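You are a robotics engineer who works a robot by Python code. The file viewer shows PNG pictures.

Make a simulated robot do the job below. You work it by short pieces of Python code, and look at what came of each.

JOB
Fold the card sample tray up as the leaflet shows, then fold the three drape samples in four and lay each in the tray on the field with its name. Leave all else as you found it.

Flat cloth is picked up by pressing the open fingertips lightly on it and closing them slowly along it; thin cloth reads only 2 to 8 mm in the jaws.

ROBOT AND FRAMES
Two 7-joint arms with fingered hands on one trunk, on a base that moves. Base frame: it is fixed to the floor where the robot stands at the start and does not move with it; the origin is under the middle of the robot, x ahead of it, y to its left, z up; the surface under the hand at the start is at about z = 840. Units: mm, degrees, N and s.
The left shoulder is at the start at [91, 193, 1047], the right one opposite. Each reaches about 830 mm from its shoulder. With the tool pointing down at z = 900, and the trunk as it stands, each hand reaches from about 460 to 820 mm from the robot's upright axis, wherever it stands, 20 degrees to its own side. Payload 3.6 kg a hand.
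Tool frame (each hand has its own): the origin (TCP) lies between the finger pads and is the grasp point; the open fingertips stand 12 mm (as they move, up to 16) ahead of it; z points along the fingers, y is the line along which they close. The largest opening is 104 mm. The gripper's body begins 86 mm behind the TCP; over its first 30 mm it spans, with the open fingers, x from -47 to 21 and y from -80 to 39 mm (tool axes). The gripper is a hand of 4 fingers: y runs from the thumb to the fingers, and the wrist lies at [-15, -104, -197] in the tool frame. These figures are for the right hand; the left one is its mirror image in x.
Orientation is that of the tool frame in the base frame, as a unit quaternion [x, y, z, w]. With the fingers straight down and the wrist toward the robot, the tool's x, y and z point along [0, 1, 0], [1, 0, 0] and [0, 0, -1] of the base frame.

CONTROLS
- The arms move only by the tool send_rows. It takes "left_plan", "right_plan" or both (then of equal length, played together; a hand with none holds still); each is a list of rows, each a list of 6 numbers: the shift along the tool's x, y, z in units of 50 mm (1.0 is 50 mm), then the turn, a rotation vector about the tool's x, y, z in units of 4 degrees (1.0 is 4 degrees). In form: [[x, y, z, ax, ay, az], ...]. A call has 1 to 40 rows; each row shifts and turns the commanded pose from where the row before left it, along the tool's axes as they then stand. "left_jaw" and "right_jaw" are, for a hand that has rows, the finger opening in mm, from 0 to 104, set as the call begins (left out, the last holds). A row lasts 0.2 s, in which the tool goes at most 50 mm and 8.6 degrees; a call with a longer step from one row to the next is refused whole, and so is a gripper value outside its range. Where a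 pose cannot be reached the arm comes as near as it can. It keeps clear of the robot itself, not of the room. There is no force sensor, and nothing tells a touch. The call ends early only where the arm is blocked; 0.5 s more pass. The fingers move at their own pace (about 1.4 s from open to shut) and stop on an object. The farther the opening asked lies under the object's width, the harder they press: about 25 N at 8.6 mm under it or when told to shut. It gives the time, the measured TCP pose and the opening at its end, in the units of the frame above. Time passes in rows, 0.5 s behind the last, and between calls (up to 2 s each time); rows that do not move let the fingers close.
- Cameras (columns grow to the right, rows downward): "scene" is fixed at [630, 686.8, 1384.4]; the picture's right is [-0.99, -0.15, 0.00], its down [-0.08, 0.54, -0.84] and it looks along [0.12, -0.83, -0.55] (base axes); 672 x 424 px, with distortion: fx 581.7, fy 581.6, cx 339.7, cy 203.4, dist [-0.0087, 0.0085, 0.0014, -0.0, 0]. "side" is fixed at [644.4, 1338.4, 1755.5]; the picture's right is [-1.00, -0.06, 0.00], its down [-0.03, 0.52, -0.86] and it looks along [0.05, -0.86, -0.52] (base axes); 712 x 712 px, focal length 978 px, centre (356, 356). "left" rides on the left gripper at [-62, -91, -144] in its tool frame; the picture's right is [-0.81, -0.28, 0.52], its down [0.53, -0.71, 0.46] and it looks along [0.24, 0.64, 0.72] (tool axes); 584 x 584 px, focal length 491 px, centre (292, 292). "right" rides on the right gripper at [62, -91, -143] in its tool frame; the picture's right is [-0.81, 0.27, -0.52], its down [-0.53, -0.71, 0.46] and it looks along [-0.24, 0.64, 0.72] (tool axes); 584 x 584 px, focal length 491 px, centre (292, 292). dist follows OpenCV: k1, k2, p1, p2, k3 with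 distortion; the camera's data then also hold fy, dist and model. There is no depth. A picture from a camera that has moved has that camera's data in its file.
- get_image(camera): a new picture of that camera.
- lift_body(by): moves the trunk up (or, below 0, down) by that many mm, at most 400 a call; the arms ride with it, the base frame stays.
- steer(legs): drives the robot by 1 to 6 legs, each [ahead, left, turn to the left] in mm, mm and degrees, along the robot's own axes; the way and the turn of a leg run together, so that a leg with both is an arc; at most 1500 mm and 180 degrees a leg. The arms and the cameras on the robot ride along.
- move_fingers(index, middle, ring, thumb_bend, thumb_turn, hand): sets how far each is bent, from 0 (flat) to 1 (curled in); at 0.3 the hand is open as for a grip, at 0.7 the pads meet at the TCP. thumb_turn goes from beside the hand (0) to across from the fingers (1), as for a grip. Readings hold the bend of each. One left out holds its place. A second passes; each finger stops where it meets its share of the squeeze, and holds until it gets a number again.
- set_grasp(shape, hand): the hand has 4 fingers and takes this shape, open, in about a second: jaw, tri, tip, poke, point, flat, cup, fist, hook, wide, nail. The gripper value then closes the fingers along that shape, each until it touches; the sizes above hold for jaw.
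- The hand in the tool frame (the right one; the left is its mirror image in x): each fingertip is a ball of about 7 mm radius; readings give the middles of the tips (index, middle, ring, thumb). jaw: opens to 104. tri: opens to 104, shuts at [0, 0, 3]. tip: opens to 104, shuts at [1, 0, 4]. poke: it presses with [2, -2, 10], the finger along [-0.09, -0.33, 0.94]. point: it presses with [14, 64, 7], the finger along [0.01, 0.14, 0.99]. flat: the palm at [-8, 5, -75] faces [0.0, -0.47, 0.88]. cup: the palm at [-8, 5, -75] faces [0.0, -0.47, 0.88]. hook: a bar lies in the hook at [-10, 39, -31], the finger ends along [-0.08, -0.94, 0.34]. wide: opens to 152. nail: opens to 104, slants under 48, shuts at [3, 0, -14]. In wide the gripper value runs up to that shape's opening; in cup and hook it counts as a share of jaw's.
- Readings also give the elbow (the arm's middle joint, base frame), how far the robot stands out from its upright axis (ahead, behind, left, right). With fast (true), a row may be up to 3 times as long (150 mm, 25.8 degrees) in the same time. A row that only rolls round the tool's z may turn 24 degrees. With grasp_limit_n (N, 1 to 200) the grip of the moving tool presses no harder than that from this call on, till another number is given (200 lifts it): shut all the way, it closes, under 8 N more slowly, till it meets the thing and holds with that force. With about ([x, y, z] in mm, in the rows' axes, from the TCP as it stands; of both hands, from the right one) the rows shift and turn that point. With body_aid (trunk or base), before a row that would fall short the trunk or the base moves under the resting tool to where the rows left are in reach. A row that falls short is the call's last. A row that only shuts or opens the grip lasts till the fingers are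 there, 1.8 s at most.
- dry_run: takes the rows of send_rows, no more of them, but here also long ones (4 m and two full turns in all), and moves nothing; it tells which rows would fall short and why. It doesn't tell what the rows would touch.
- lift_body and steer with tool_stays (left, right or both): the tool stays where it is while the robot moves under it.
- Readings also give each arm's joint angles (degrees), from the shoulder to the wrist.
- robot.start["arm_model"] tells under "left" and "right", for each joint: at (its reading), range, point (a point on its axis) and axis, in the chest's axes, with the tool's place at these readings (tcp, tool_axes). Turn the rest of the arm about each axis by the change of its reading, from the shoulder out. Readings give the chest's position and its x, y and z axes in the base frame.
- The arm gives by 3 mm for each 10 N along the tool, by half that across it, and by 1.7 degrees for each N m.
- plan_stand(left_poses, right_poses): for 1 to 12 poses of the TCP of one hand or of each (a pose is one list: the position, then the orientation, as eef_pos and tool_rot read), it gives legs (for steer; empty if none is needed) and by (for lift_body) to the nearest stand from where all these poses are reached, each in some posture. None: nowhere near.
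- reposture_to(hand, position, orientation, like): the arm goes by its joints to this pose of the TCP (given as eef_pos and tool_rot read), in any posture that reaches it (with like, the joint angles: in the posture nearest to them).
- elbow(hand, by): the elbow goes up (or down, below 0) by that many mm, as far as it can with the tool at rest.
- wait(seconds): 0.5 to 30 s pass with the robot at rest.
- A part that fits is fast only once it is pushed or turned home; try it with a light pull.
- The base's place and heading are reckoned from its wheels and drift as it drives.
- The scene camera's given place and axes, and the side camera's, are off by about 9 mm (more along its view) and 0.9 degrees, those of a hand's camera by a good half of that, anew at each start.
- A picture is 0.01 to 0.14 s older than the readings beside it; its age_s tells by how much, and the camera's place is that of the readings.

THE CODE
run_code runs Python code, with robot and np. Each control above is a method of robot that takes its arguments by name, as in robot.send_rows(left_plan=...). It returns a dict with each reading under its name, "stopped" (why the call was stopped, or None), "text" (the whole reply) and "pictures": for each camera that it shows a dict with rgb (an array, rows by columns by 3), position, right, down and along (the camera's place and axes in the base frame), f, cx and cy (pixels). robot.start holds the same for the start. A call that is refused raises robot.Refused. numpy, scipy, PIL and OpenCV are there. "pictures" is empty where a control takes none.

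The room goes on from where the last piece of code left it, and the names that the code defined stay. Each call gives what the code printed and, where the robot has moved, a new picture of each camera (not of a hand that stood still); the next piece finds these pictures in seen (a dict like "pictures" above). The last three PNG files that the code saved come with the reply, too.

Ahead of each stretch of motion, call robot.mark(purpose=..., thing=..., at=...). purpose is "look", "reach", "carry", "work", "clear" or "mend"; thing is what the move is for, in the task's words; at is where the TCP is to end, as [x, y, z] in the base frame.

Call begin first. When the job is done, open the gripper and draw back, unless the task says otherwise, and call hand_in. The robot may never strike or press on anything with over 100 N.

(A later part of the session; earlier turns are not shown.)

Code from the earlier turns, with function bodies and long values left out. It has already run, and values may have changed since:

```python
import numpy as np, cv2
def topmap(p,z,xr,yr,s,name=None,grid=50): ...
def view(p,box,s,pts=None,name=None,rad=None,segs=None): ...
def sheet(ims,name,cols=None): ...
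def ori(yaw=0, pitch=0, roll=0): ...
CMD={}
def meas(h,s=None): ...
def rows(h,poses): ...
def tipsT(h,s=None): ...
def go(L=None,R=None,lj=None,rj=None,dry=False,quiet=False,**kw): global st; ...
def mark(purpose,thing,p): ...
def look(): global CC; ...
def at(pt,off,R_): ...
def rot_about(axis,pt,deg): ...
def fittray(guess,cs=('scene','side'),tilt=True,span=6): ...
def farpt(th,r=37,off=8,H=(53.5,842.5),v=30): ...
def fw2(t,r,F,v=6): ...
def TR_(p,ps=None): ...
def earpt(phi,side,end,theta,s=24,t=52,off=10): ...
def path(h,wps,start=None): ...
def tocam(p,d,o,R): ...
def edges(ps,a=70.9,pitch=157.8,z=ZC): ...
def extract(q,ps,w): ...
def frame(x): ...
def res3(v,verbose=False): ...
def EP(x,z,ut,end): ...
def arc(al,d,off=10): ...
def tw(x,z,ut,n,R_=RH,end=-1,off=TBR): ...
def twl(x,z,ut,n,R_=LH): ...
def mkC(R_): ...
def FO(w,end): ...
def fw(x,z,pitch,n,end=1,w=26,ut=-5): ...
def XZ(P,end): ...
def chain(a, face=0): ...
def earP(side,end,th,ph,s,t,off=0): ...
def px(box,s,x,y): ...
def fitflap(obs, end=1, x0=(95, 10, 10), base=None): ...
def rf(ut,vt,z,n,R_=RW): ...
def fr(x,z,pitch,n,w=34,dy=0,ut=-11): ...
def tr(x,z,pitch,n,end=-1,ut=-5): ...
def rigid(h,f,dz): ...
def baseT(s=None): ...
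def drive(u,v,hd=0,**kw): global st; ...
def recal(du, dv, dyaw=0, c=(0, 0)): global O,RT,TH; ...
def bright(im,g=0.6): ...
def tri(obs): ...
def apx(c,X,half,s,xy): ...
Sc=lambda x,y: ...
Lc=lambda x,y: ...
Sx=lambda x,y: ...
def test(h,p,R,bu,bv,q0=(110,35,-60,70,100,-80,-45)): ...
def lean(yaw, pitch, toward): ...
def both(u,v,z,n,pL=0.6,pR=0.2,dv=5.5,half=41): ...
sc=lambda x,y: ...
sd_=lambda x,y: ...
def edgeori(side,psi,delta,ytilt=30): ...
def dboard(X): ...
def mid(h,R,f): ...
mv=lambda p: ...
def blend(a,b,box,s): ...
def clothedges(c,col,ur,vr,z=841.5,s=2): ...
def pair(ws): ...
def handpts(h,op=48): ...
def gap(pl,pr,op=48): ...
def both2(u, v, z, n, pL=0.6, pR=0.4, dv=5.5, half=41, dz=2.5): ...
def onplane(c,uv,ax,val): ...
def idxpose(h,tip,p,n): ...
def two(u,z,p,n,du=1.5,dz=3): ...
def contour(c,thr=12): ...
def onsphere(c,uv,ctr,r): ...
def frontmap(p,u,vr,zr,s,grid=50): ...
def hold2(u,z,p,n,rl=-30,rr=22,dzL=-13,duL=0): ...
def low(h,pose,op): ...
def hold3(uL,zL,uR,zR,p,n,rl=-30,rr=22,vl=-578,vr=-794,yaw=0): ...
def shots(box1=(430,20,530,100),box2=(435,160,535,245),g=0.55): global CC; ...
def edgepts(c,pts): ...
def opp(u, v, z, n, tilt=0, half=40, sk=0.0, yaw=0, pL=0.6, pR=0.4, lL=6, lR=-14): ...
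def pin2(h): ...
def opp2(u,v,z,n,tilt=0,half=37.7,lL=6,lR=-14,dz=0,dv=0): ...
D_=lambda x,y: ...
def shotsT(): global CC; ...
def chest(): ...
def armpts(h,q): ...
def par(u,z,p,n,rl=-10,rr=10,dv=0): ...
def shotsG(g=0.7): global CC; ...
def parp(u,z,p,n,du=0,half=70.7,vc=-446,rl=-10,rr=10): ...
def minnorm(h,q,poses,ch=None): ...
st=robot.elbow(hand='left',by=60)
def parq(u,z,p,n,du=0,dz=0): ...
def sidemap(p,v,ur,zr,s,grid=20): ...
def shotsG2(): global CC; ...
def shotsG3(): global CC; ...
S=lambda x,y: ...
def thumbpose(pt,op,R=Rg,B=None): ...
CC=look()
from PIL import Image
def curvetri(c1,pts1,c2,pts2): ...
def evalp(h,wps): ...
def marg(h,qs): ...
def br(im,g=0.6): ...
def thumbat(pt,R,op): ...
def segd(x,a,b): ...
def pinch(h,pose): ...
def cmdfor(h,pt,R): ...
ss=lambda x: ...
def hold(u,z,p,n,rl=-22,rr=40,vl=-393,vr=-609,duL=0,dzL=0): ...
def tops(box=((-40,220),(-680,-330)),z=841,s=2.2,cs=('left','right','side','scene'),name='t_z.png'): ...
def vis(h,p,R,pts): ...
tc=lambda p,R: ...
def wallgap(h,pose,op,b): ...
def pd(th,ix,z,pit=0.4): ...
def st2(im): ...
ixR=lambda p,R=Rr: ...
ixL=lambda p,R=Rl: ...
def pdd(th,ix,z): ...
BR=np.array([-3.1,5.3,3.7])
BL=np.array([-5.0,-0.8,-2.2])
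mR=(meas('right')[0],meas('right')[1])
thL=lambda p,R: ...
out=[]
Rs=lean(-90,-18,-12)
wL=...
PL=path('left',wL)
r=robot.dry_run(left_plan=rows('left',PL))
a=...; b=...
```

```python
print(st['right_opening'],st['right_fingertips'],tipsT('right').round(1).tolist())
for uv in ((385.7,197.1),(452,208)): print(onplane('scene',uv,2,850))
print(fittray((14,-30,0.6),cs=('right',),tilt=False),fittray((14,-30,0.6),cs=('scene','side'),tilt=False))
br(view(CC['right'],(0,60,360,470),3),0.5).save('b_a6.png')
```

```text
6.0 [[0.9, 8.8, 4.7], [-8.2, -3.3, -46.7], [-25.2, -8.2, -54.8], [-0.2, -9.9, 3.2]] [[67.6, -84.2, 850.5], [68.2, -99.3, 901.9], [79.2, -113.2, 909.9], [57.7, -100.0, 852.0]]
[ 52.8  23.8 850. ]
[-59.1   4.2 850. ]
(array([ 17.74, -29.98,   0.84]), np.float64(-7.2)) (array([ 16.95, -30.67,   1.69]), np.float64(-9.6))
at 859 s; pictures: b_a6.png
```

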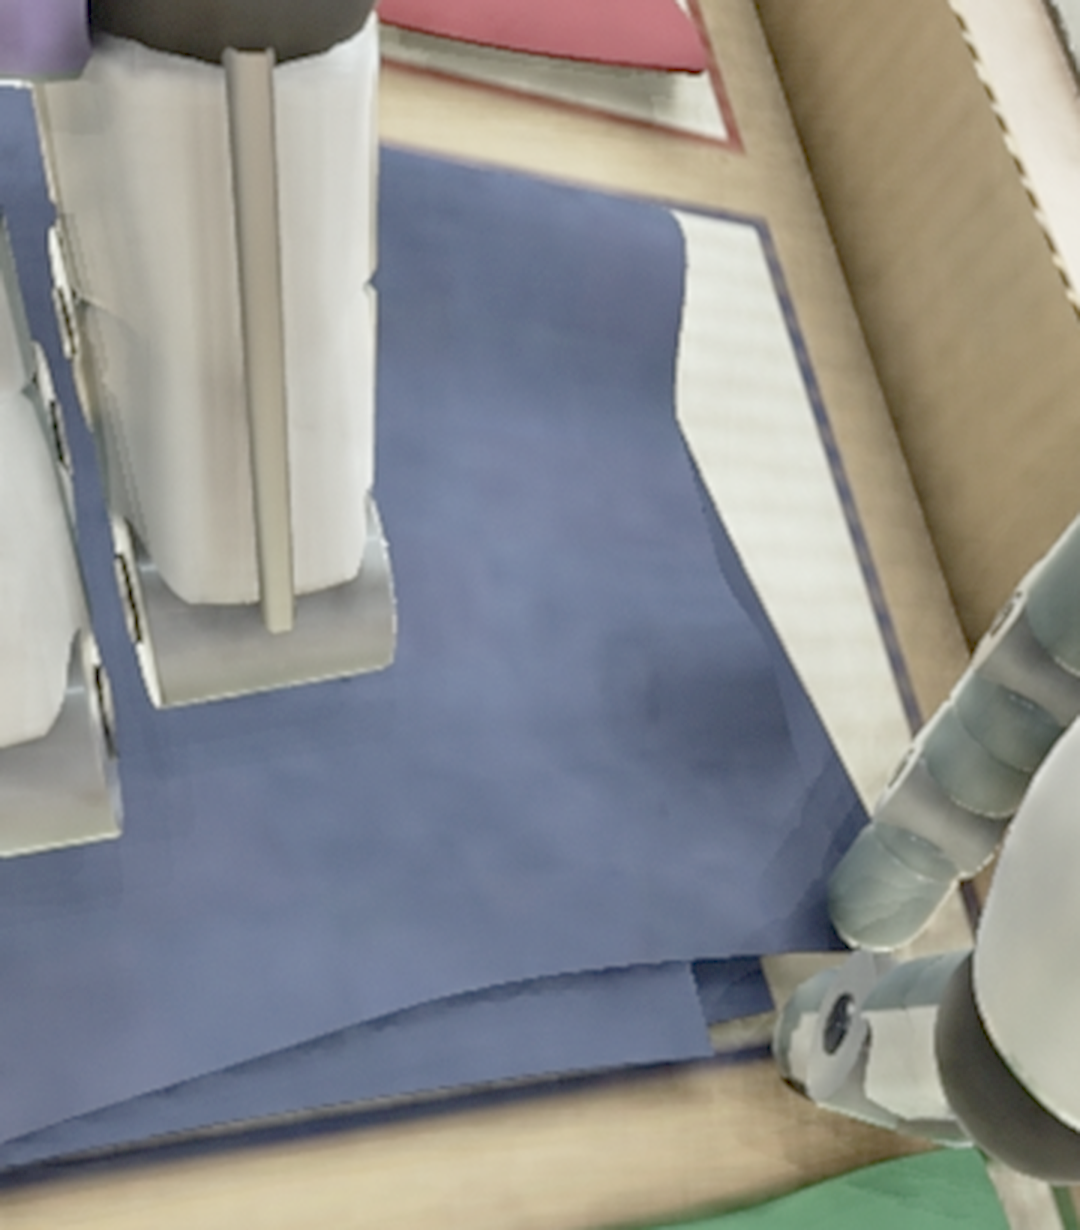

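```python
RRe=ori(65,8,0)
wR=[(CMD['right'][0]+[-1,0,22],None,2),(CMD['right'][0]+[-12,-25,85],None,3),((-35,-262,1030),RRe,7)]
wL=[(None,None,3),(CMD['left'][0]+[11,1,0],None,4),(None,None,5)]
PL=path('left',wL); PR=path('right',wR); evalp('right',wR)
print([round(gap((a[0]+BL,a[1]),(b[0]+BR,b[1]),12)) for a,b in zip(PL,PR)])
r=robot.dry_run(left_plan=rows('left',PL),right_plan=rows('right',PR)); print(r['text'][:60])
if 'every row' in r['text']:
    mark('mend','blue sample: slide to the middle of its field',wL[1][0])
    go(PL,PR)
    look()
    a=br(topmap(CC['right'],847,(-80,110),(-135,60),4.2),0.5); b=br(view(CC['scene'],(360,130,490,230),7),0.6)
    sheet([a,b],'b_a7.png')
```

```text
right q end [128.  26. -56.  97.  93. -95.   8.] min/max q6 -95 -67 elbow [-145. -557. 1076.] min elbow z 998.0
[41, 41, 42, 47, 51, 53, 62, 82, 106, 132, 155, 172]
every row is in reach
left fingertips at the last pose, as n
t 862.2 stopped None
left pos [-25.4 -62.4 862.5] err [-4.2  0.2 -1.7] rot err [-0.2 -0.3 -0.1] open 12.7 q [94.4, 67.3, -56.1, 102.3, 125.8, -62.9, -74.5]
   tips [[-27.0, -76.0, 862.5], [-26.5, -44.7, 907.8], [-11.5, -39.8, 917.7], [-23.8, -50.4, 855.2]] tool [[-1.5, 13.0, 3.9], [8.6, -3.0, -47.8], [25.4, -5.6, -55.5], [0.0, -13.7, 3.4]]
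right pos [ -34.9 -257.3 1033.5] err [0.1 4.7 3.5] rot err [0.2 0.1 0.5] open 8.2 q [128.0, 24.8, -55.6, 96.4, 93.0, -96.0, 7.6]
   tips [[-31.8, -247.2, 1027.8], [-26.0, -257.9, 1080.2], [-11.1, -266.7, 1088.6], [-40.3, -269.2, 1032.0]] tool [[1.4, 11.1, 4.2], [-8.2, -3.3, -46.7], [-25.4, -6.3, -54.8], [0.0, -12.8, 3.3]]
>> left joints allow a turn about the tool's z of: [130.0, -50.0]
>> right joints allow a turn about the tool's z of: [130.0, -80.0]
at 862 s; pictures: scene, right, left, side, b_a7.png
```

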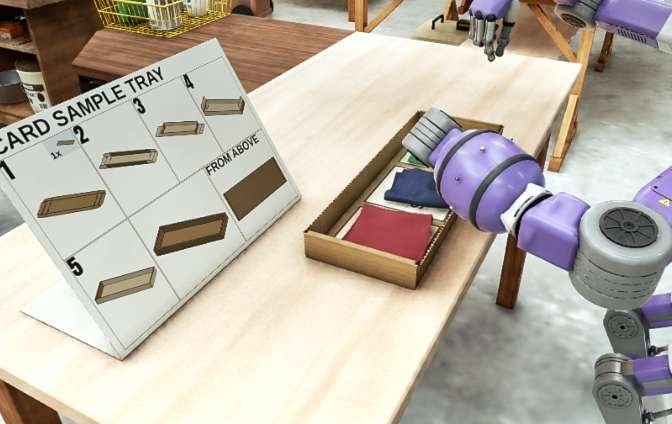

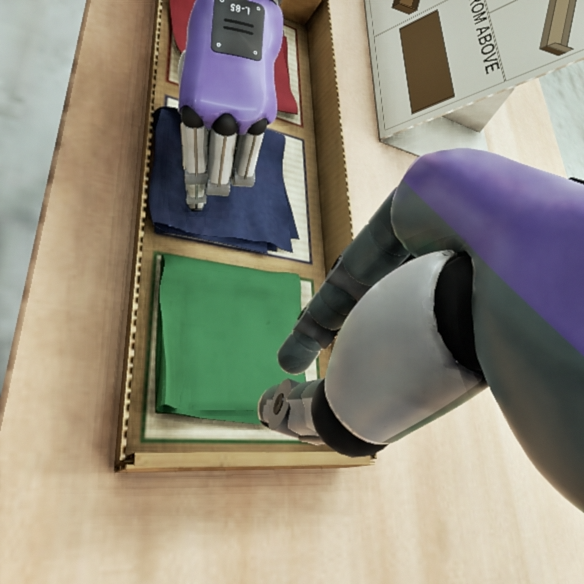

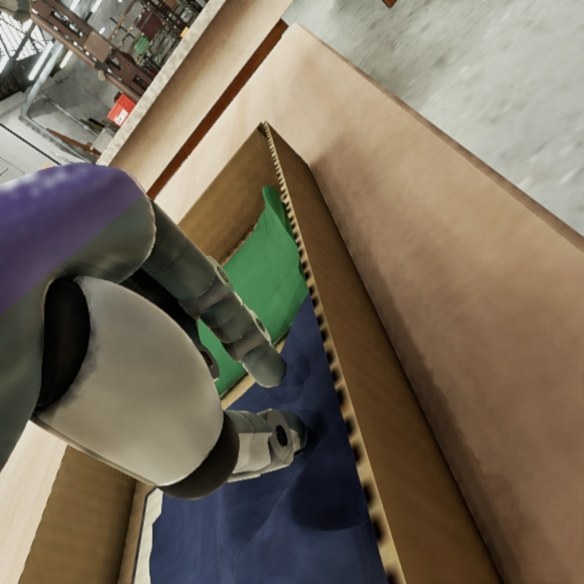

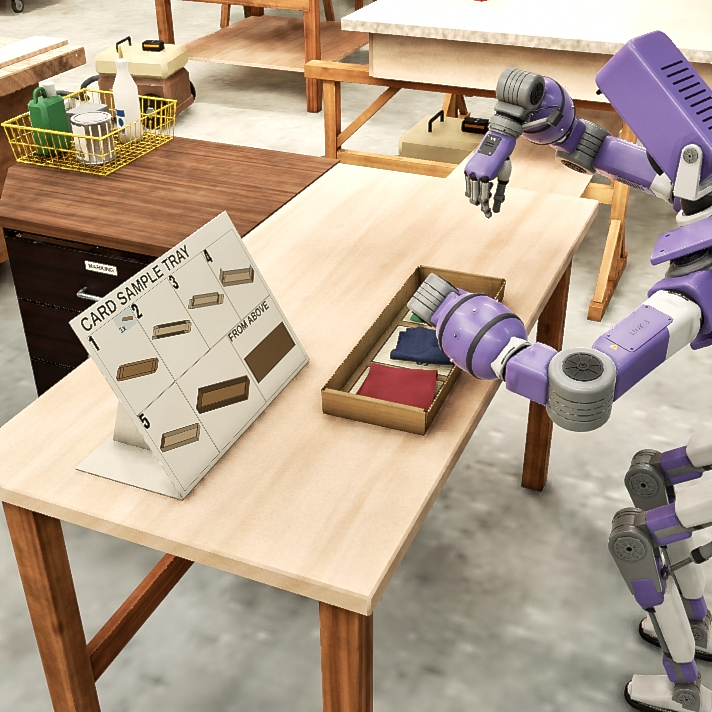

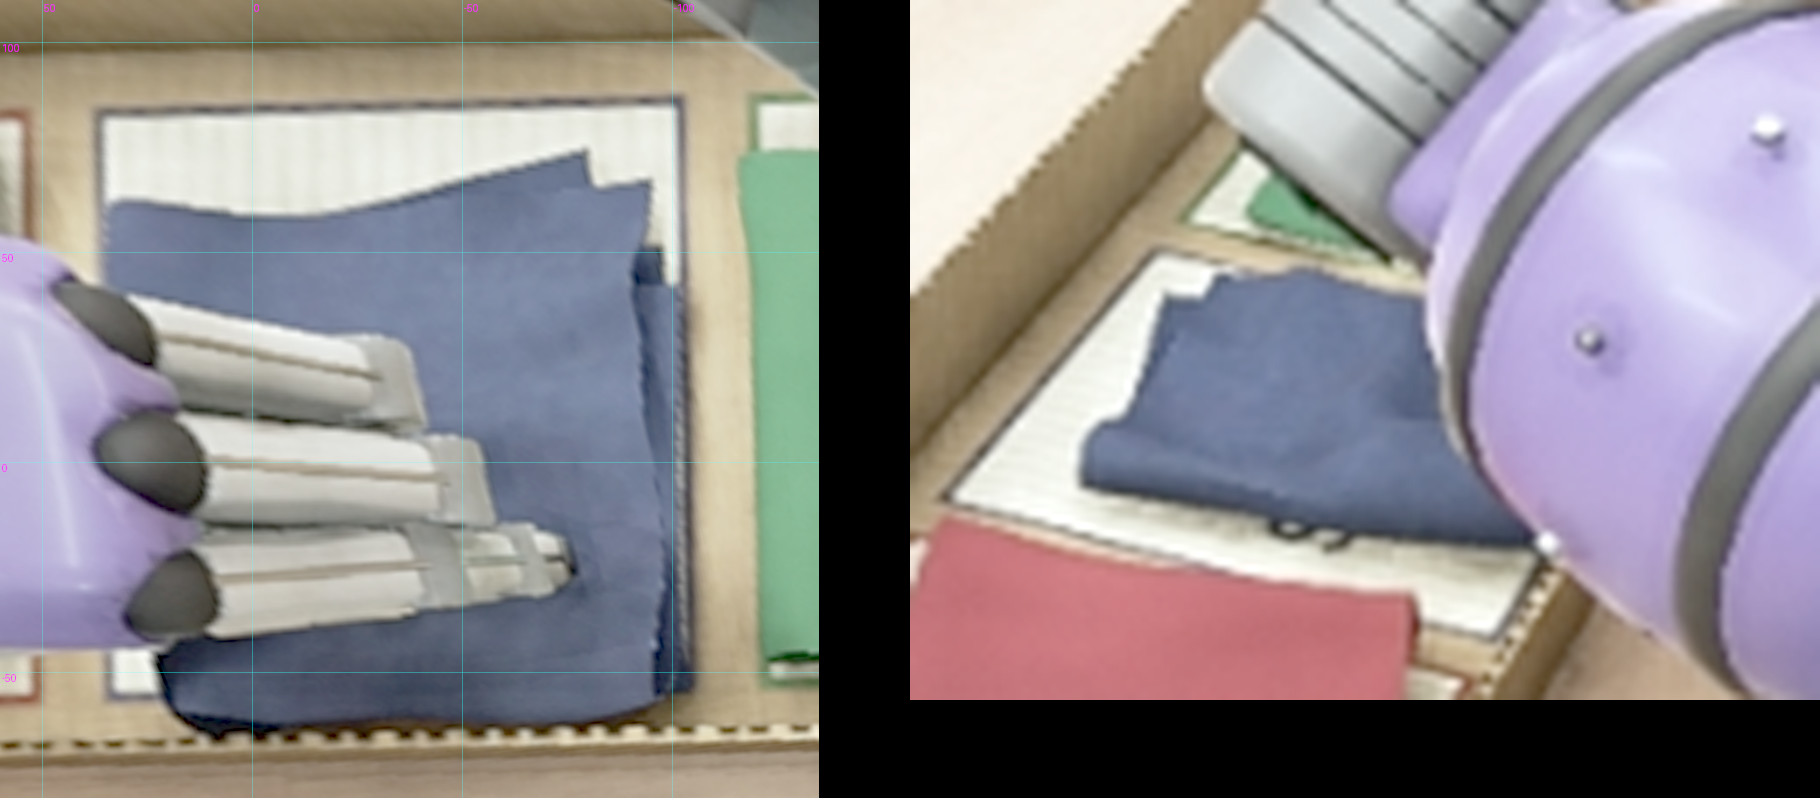

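```python
p0=CMD['left'][0]
go([(p0+[0,0,-2.2],None,2),(p0+[12,2,-2.2],None,4)],None)
look()
a=br(topmap(CC['right'],847,(-80,110),(-135,60),4.2),0.5); b=br(view(CC['scene'],(360,130,490,230),7),0.6)
sheet([a,b],'b_a8.png')
```

```text
t 863.9 stopped None
left pos [-13.6 -61.1 861.1] err [-4.3 -0.4 -0.9] rot err [-0.3 -0.3 -0.1] open 11.5 q [94.9, 65.2, -55.9, 99.1, 125.4, -64.4, -75.1]
   tips [[-15.1, -74.6, 861.1], [-14.7, -43.2, 906.4], [0.4, -38.3, 916.3], [-12.2, -49.6, 854.5]] tool [[-1.5, 13.0, 3.9], [8.6, -3.0, -47.8], [25.4, -5.6, -55.5], [-0.1, -13.0, 2.8]]
>> left joints allow a turn about the tool's z of: [130.0, -50.0]
at 864 s; pictures: scene, left, side, b_a8.png
```

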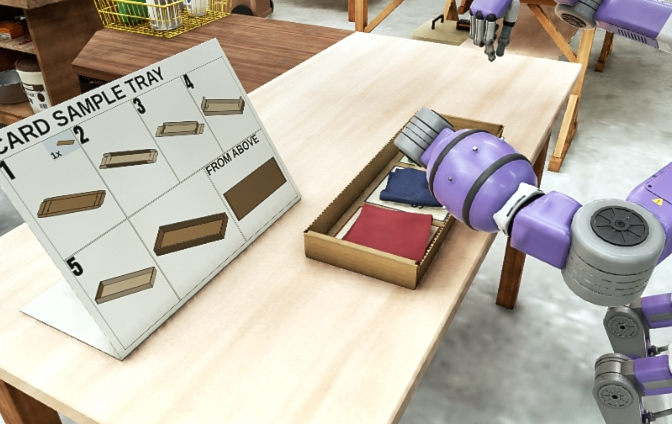

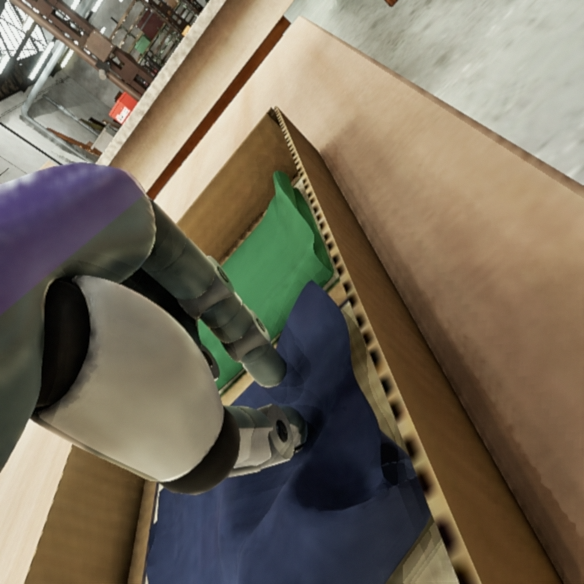

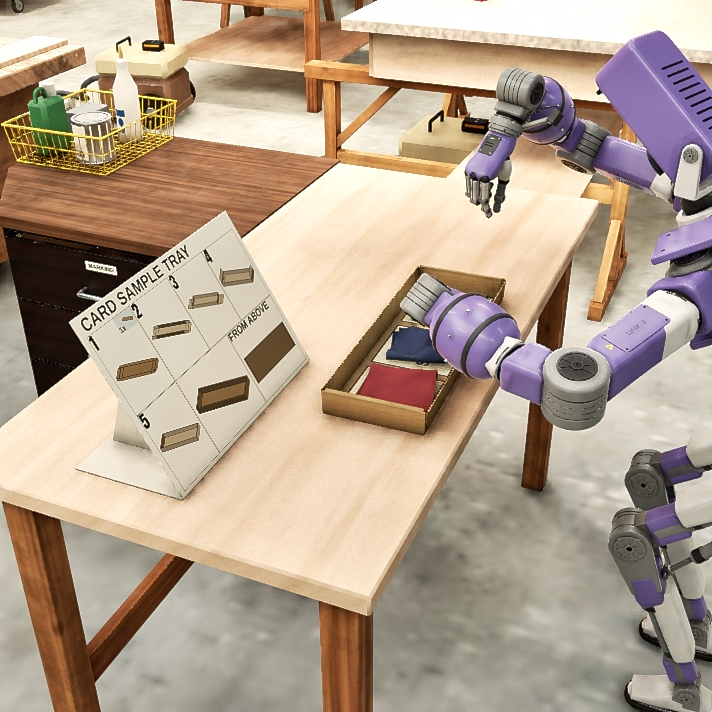

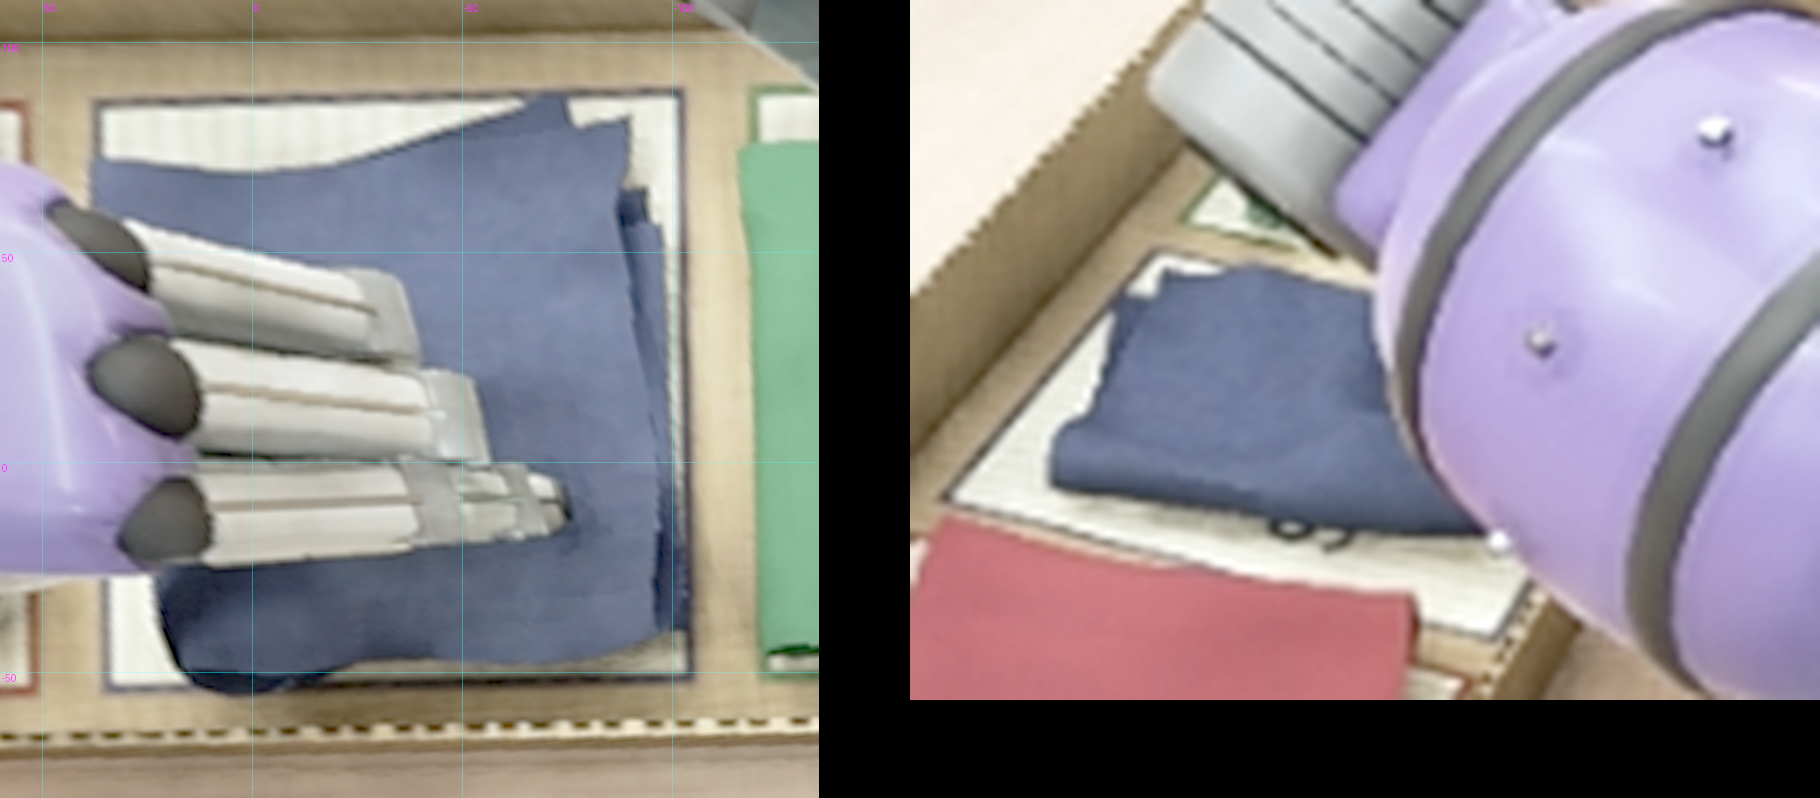

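```python
RLe=ori(-55,10,0); p0=CMD['left'][0]
wL=[(p0+[0,0,25],None,2),(p0+[-3,12,95],mid('left',RLe,0.15),3),((-45,50,1075),RLe,8)]
PL=path('left',wL); evalp('left',wL)
r=robot.dry_run(left_plan=rows('left',PL)); print(r['text'][:60])
if 'every row' in r['text']:
    mark('clear','blue sample',wL[-1][0])
    go(PL[:3],None,quiet=True)
    go(PL[3:],[((-50,-305,1055),RRe,10)],lj=70,rj=70)
    look()
    tops(box=((-100,130),(-300,230)),z=848,s=1.6,cs=('left','right','side','scene'),name='fin_top.png')
    br(view(CC['scene'],(295,100,515,300),4.5),0.8).save('fin_scene.png')
```

```text
left q end [ 137.   61.  -59.   89.  107. -106.  -18.] min/max q6 -106 -66 elbow [-271.  203. 1096.] min elbow z 985.0
every row is in reach
left fingertips at the last pose, as n
t 867.5 stopped None
left pos [ -52.7   50.9 1072. ] err [-7.7  0.9 -3. ] rot err [-0.2 -0.5  0. ] open 70.4 q [135.2, 62.4, -56.5, 91.5, 107.3, -105.7, -17.0]
   tips [[-29.4, 17.9, 1061.5], [-43.0, 51.6, 1119.7], [-30.0, 62.3, 1127.8], [-77.7, 85.0, 1076.1]] tool [[0.0, 41.6, 3.6], [8.6, -3.0, -47.8], [25.4, -5.6, -55.5], [-0.9, -42.4, 3.0]]
right pos [ -50.1 -301.  1058.2] err [-0.1  4.   3.2] rot err [0.3 0.1 0.7] open 69.5 q [129.3, 30.6, -51.6, 99.1, 97.7, -100.1, 6.7]
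   tips [[-32.5, -263.8, 1048.6], [-41.2, -301.7, 1104.9], [-26.3, -310.5, 1113.3], [-67.3, -340.6, 1061.3]] tool [[-0.7, 42.1, 4.0], [-8.2, -3.3, -46.7], [-25.4, -6.3, -54.8], [-0.6, -43.2, 2.8]]
>> left joints allow a turn about the tool's z of: [60.0, -90.0]
>> right joints allow a turn about the tool's z of: [120.0, -80.0]
at 868 s; pictures: scene, right, left, side, fin_top.png, fin_scene.png
```

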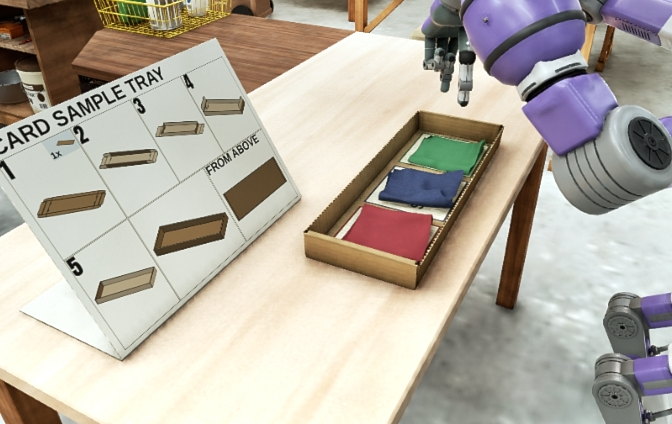

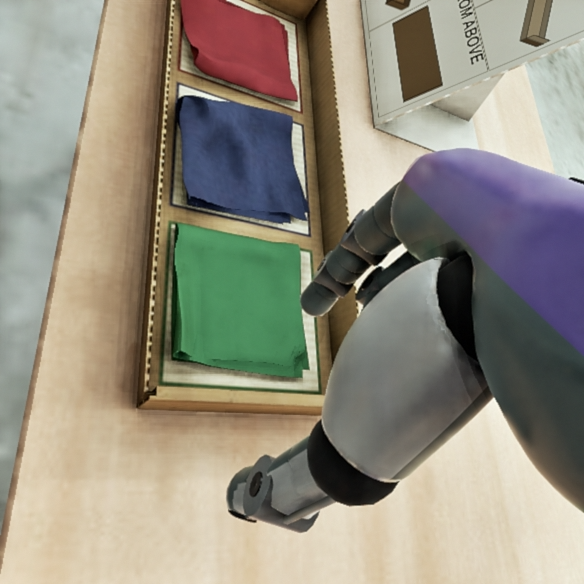

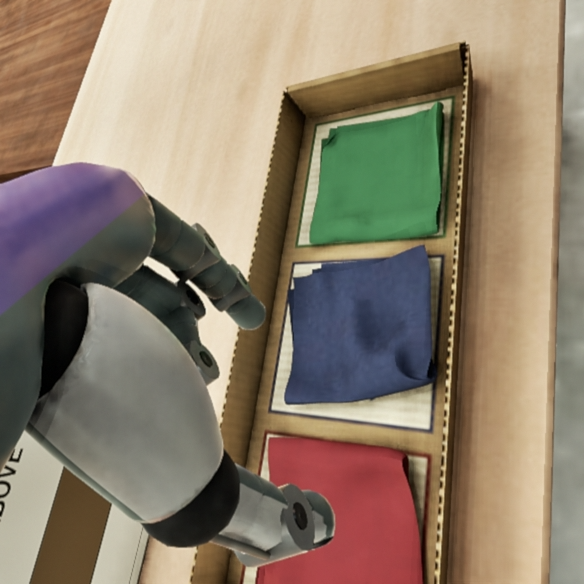

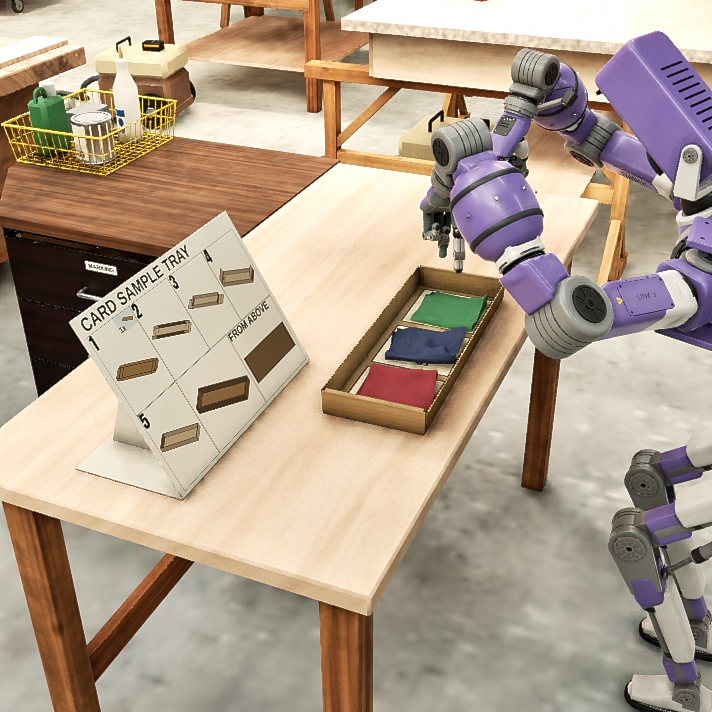

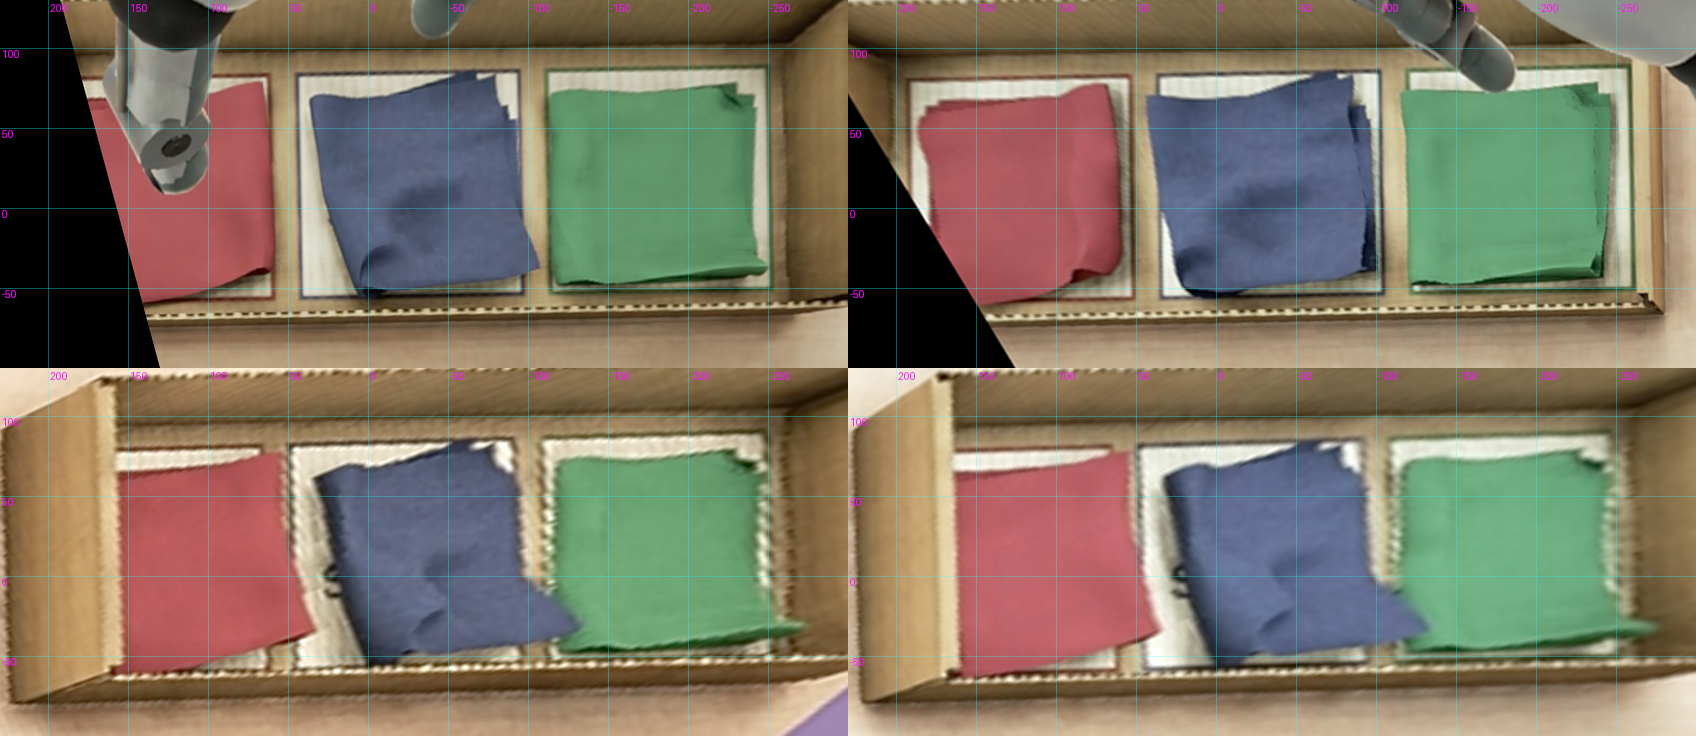

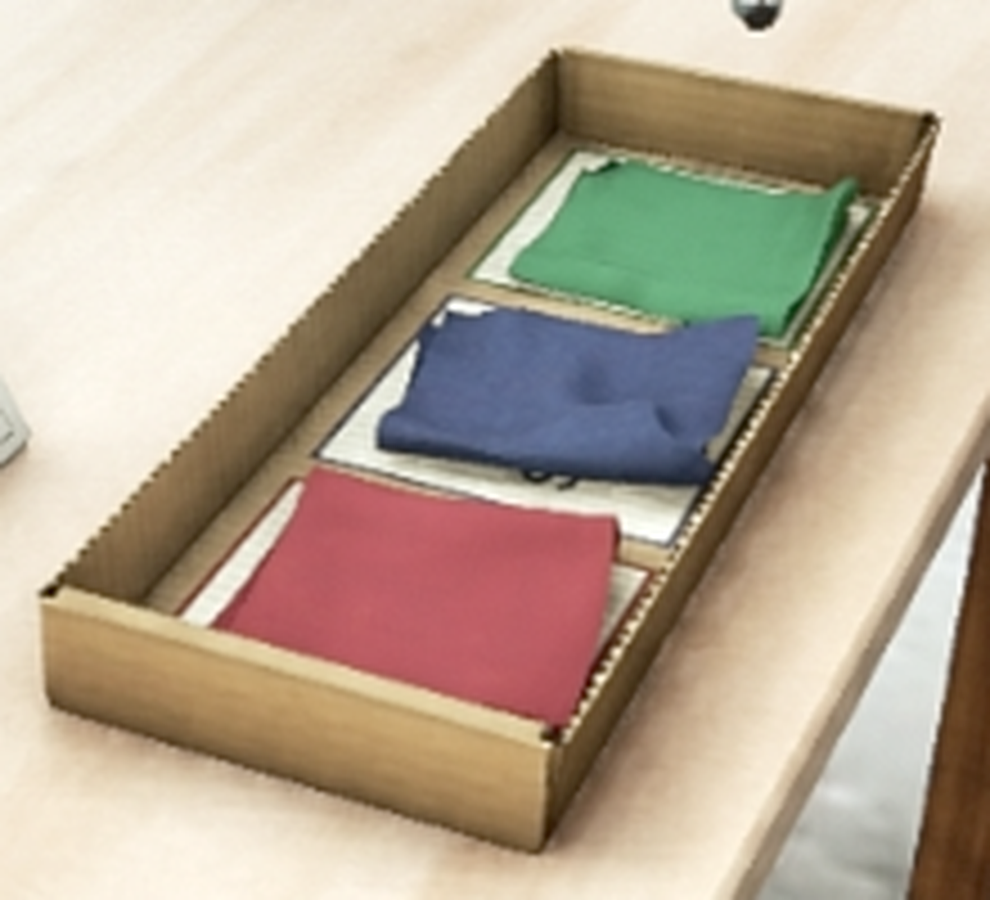

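```python
print(fittray((16,-27,1.2),cs=('left',),tilt=False),fittray((16,-30,1.2),cs=('right',),tilt=False))
a=topmap(CC['left'],846,(20,110),(-115,-35),8); b=topmap(CC['right'],846,(20,110),(-115,-35),8)
sheet([br(a,0.5),br(b,0.5)],'c1.png')
for p,R_ in (((20,-60,1235),ori(-45,-35,0)),((-20,-80,1235),ori(-60,-35,0)),((20,-60,1235),ori(-18,-30,0))):
    P=path('left',[((60,-68,1000),ori(-18,0,0),6),(p,R_,8)]); q=minnorm('left',st['left_joint angles'],P); print(q[-1].round(),round(marg('left',q)))
```

```text
(array([ 17.27, -27.22,   1.06]), np.float64(-22.0)) (array([ 17.02, -29.57,   1.12]), np.float64(-29.9))
[136.  56. -45.  91. 103. -71.  -0.] 14
[134.  54. -41.  90. 116. -75. -10.] 14
[146.  53. -53. 102.  77. -83.  32.] 14
at 868 s; pictures: c1.png
```

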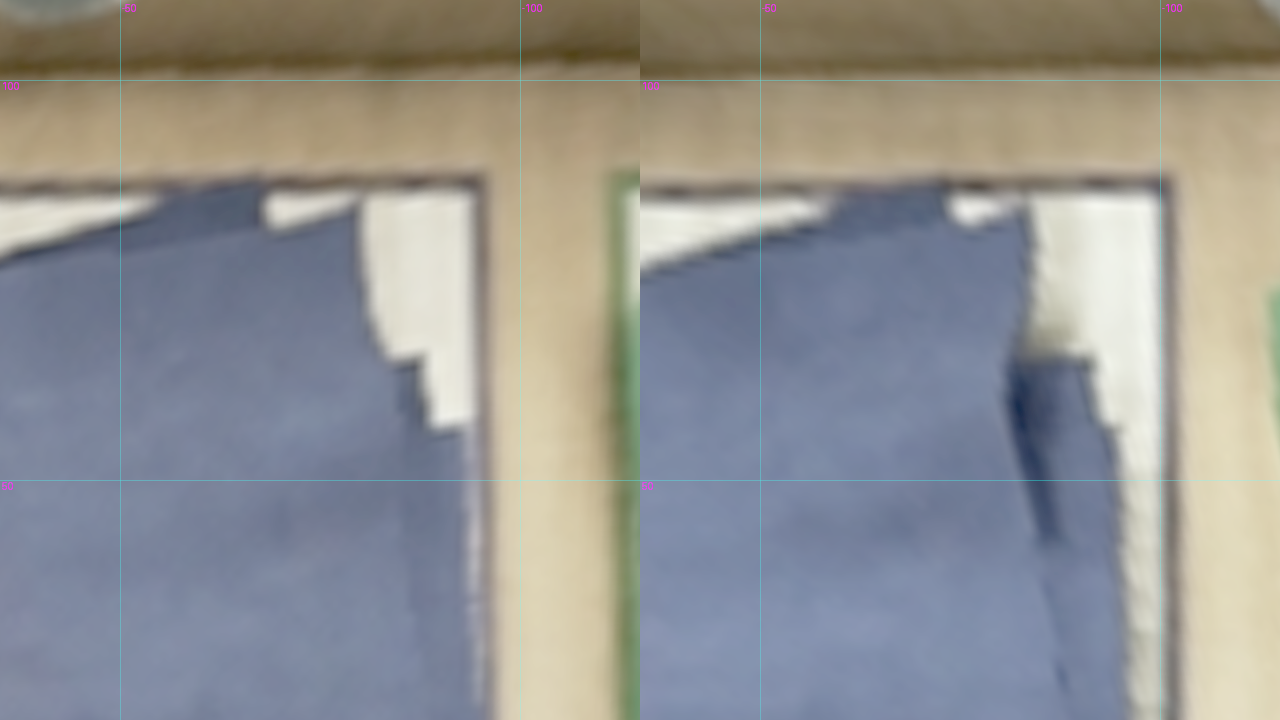

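```python
BL=np.array([-6.0,-0.5,-2.5])
def pdl(th,ix,z,pit):
    th=np.array(th,float); ix=np.array(ix,float); d=ix-th; R=ori(np.degrees(np.arctan2(d[1],d[0])),pit,0)
    return np.r_[(th+ix)/2,z]-BL-R@np.array([0,0,3.8]),R,np.linalg.norm(d)-15.3
p1,R1,op1=pdl((42.8,-68.3),(79,-76),866,4); print(op1,wallgap('left',(p1,R1),op1,BL-[10,0,0]))
wL=[((20,-20,975),mid('left',R1,0.6),5),(p1+[-8,3,32],R1,5),(p1,None,3)]
evalp('left',wL); PL=path('left',wL); print(min(gap(p,CMD['right'],70) for p in PL))
r=robot.dry_run(left_plan=rows('left',PL)); print(r['text'][:60])
if 'every row' in r['text']:
    mark('mend','blue sample: top corner, to refold it',p1)
    go(wL,None,lj=op1)
    look()
    a=topmap(CC['left'],846,(20,110),(-115,-35),8); br(a,0.5).save('c2.png')
```

```text
21.709863550140252 [83.6, 7.3, 179.2]
left q end [117.  50. -73. 103.  66. -76.  40.] min/max q6 -102 -76 elbow [-217.  165. 1021.] min elbow z 1021.0
110.24425937735174
every row is in reach
left fingertips at the last pose, as n
t 870.5 stopped None
left pos [ 62.7 -73.1 870.1] err [-4.5 -1.4 -2.2] rot err [-0.1 -0.6 -0.1] open 21.3 q [116.4, 51.3, -73.0, 105.2, 65.0, -75.3, 41.4]
   tips [[78.5, -77.5, 865.5], [63.2, -64.2, 917.6], [65.8, -47.8, 925.8], [43.4, -69.7, 868.6]] tool [[-1.0, 16.6, 3.6], [8.8, -4.2, -47.3], [25.4, -5.6, -55.5], [-0.7, -19.5, 2.7]]
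>> left joints allow a turn about the tool's z of: [120.0, -150.0]
at 870 s; pictures: scene, left, side, c2.png
```

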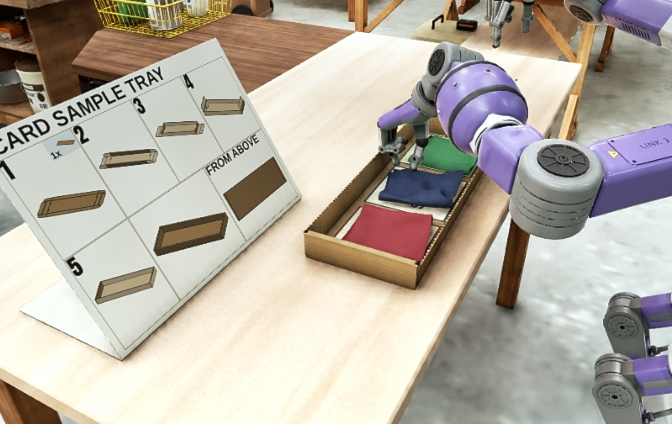

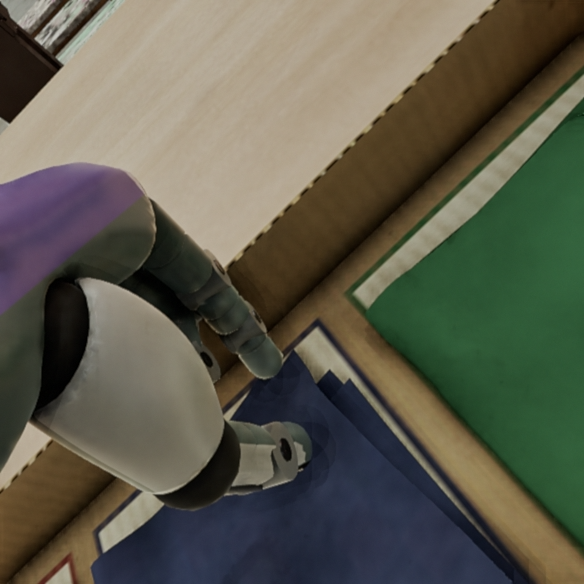

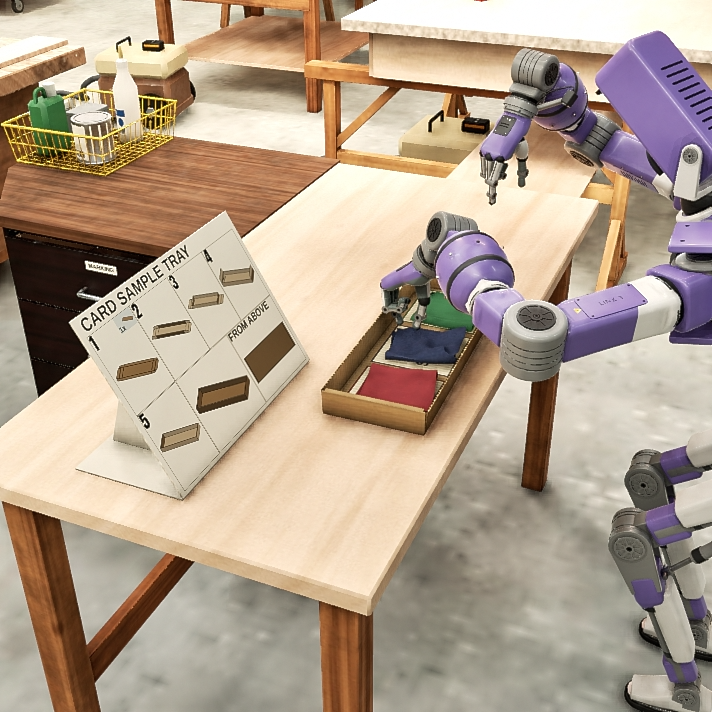

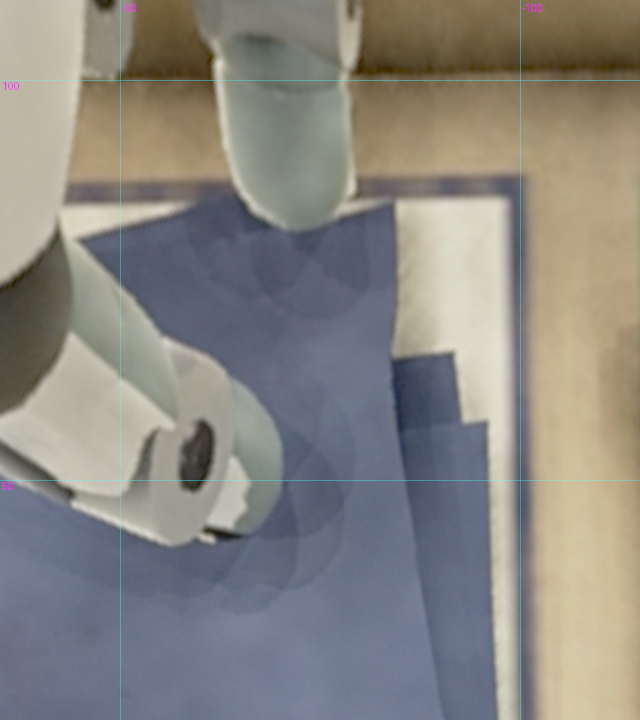

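```python
tp=tipsT('left'); print(CC['left']['position'].round())
dv=np.array([1.2,-3.2,0])
pts=[tp[0],tp[3],np.r_[tp[0][:2],845]+dv,np.r_[tp[3][:2],848]+dv]
br(view(CC['left'],(200,310,380,490),5,pts=pts),0.5).save('c3.png')
```

```text
[ -32. -124. 1012.]
at 870 s; pictures: c3.png
```

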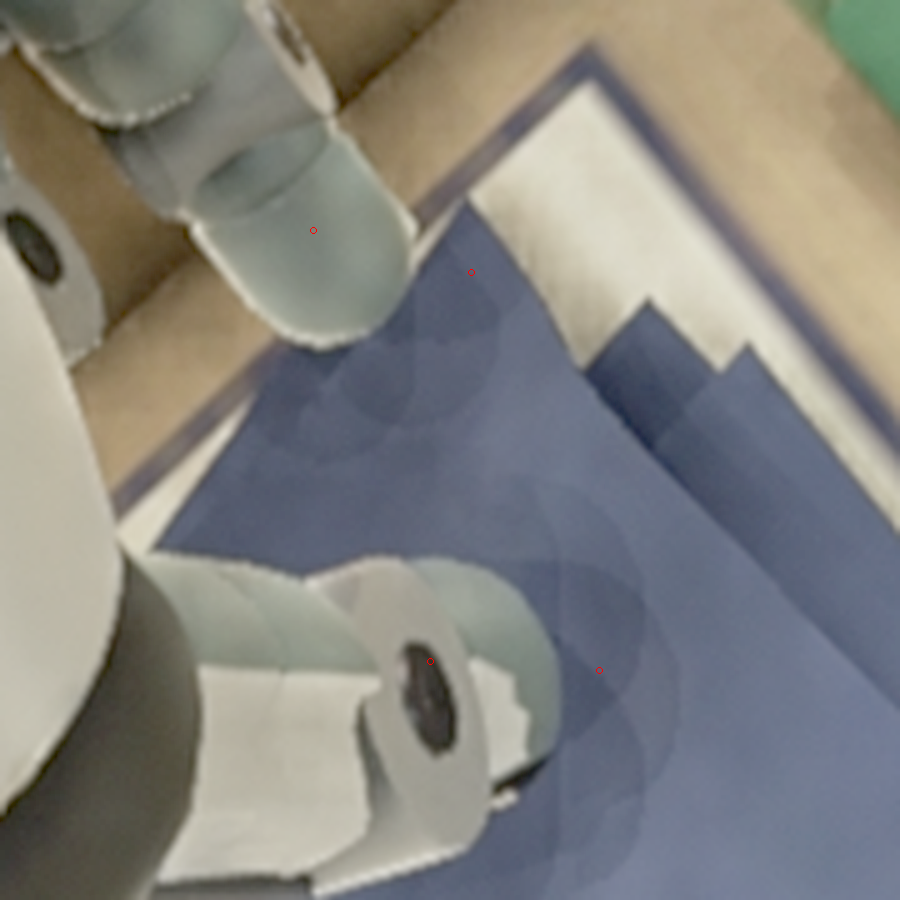

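```python
look()
sheet([br(Image.fromarray(CC['left']['rgb']),0.7),br(Image.fromarray(CC['right']['rgb']),0.7),Image.fromarray(CC['scene']['rgb']),Image.fromarray(CC['side']['rgb'])],'a.png',cols=2)
tops(box=((-90,130),(-290,230)),z=848,s=2.0)
```

```text
at 870 s; pictures: a.png
```

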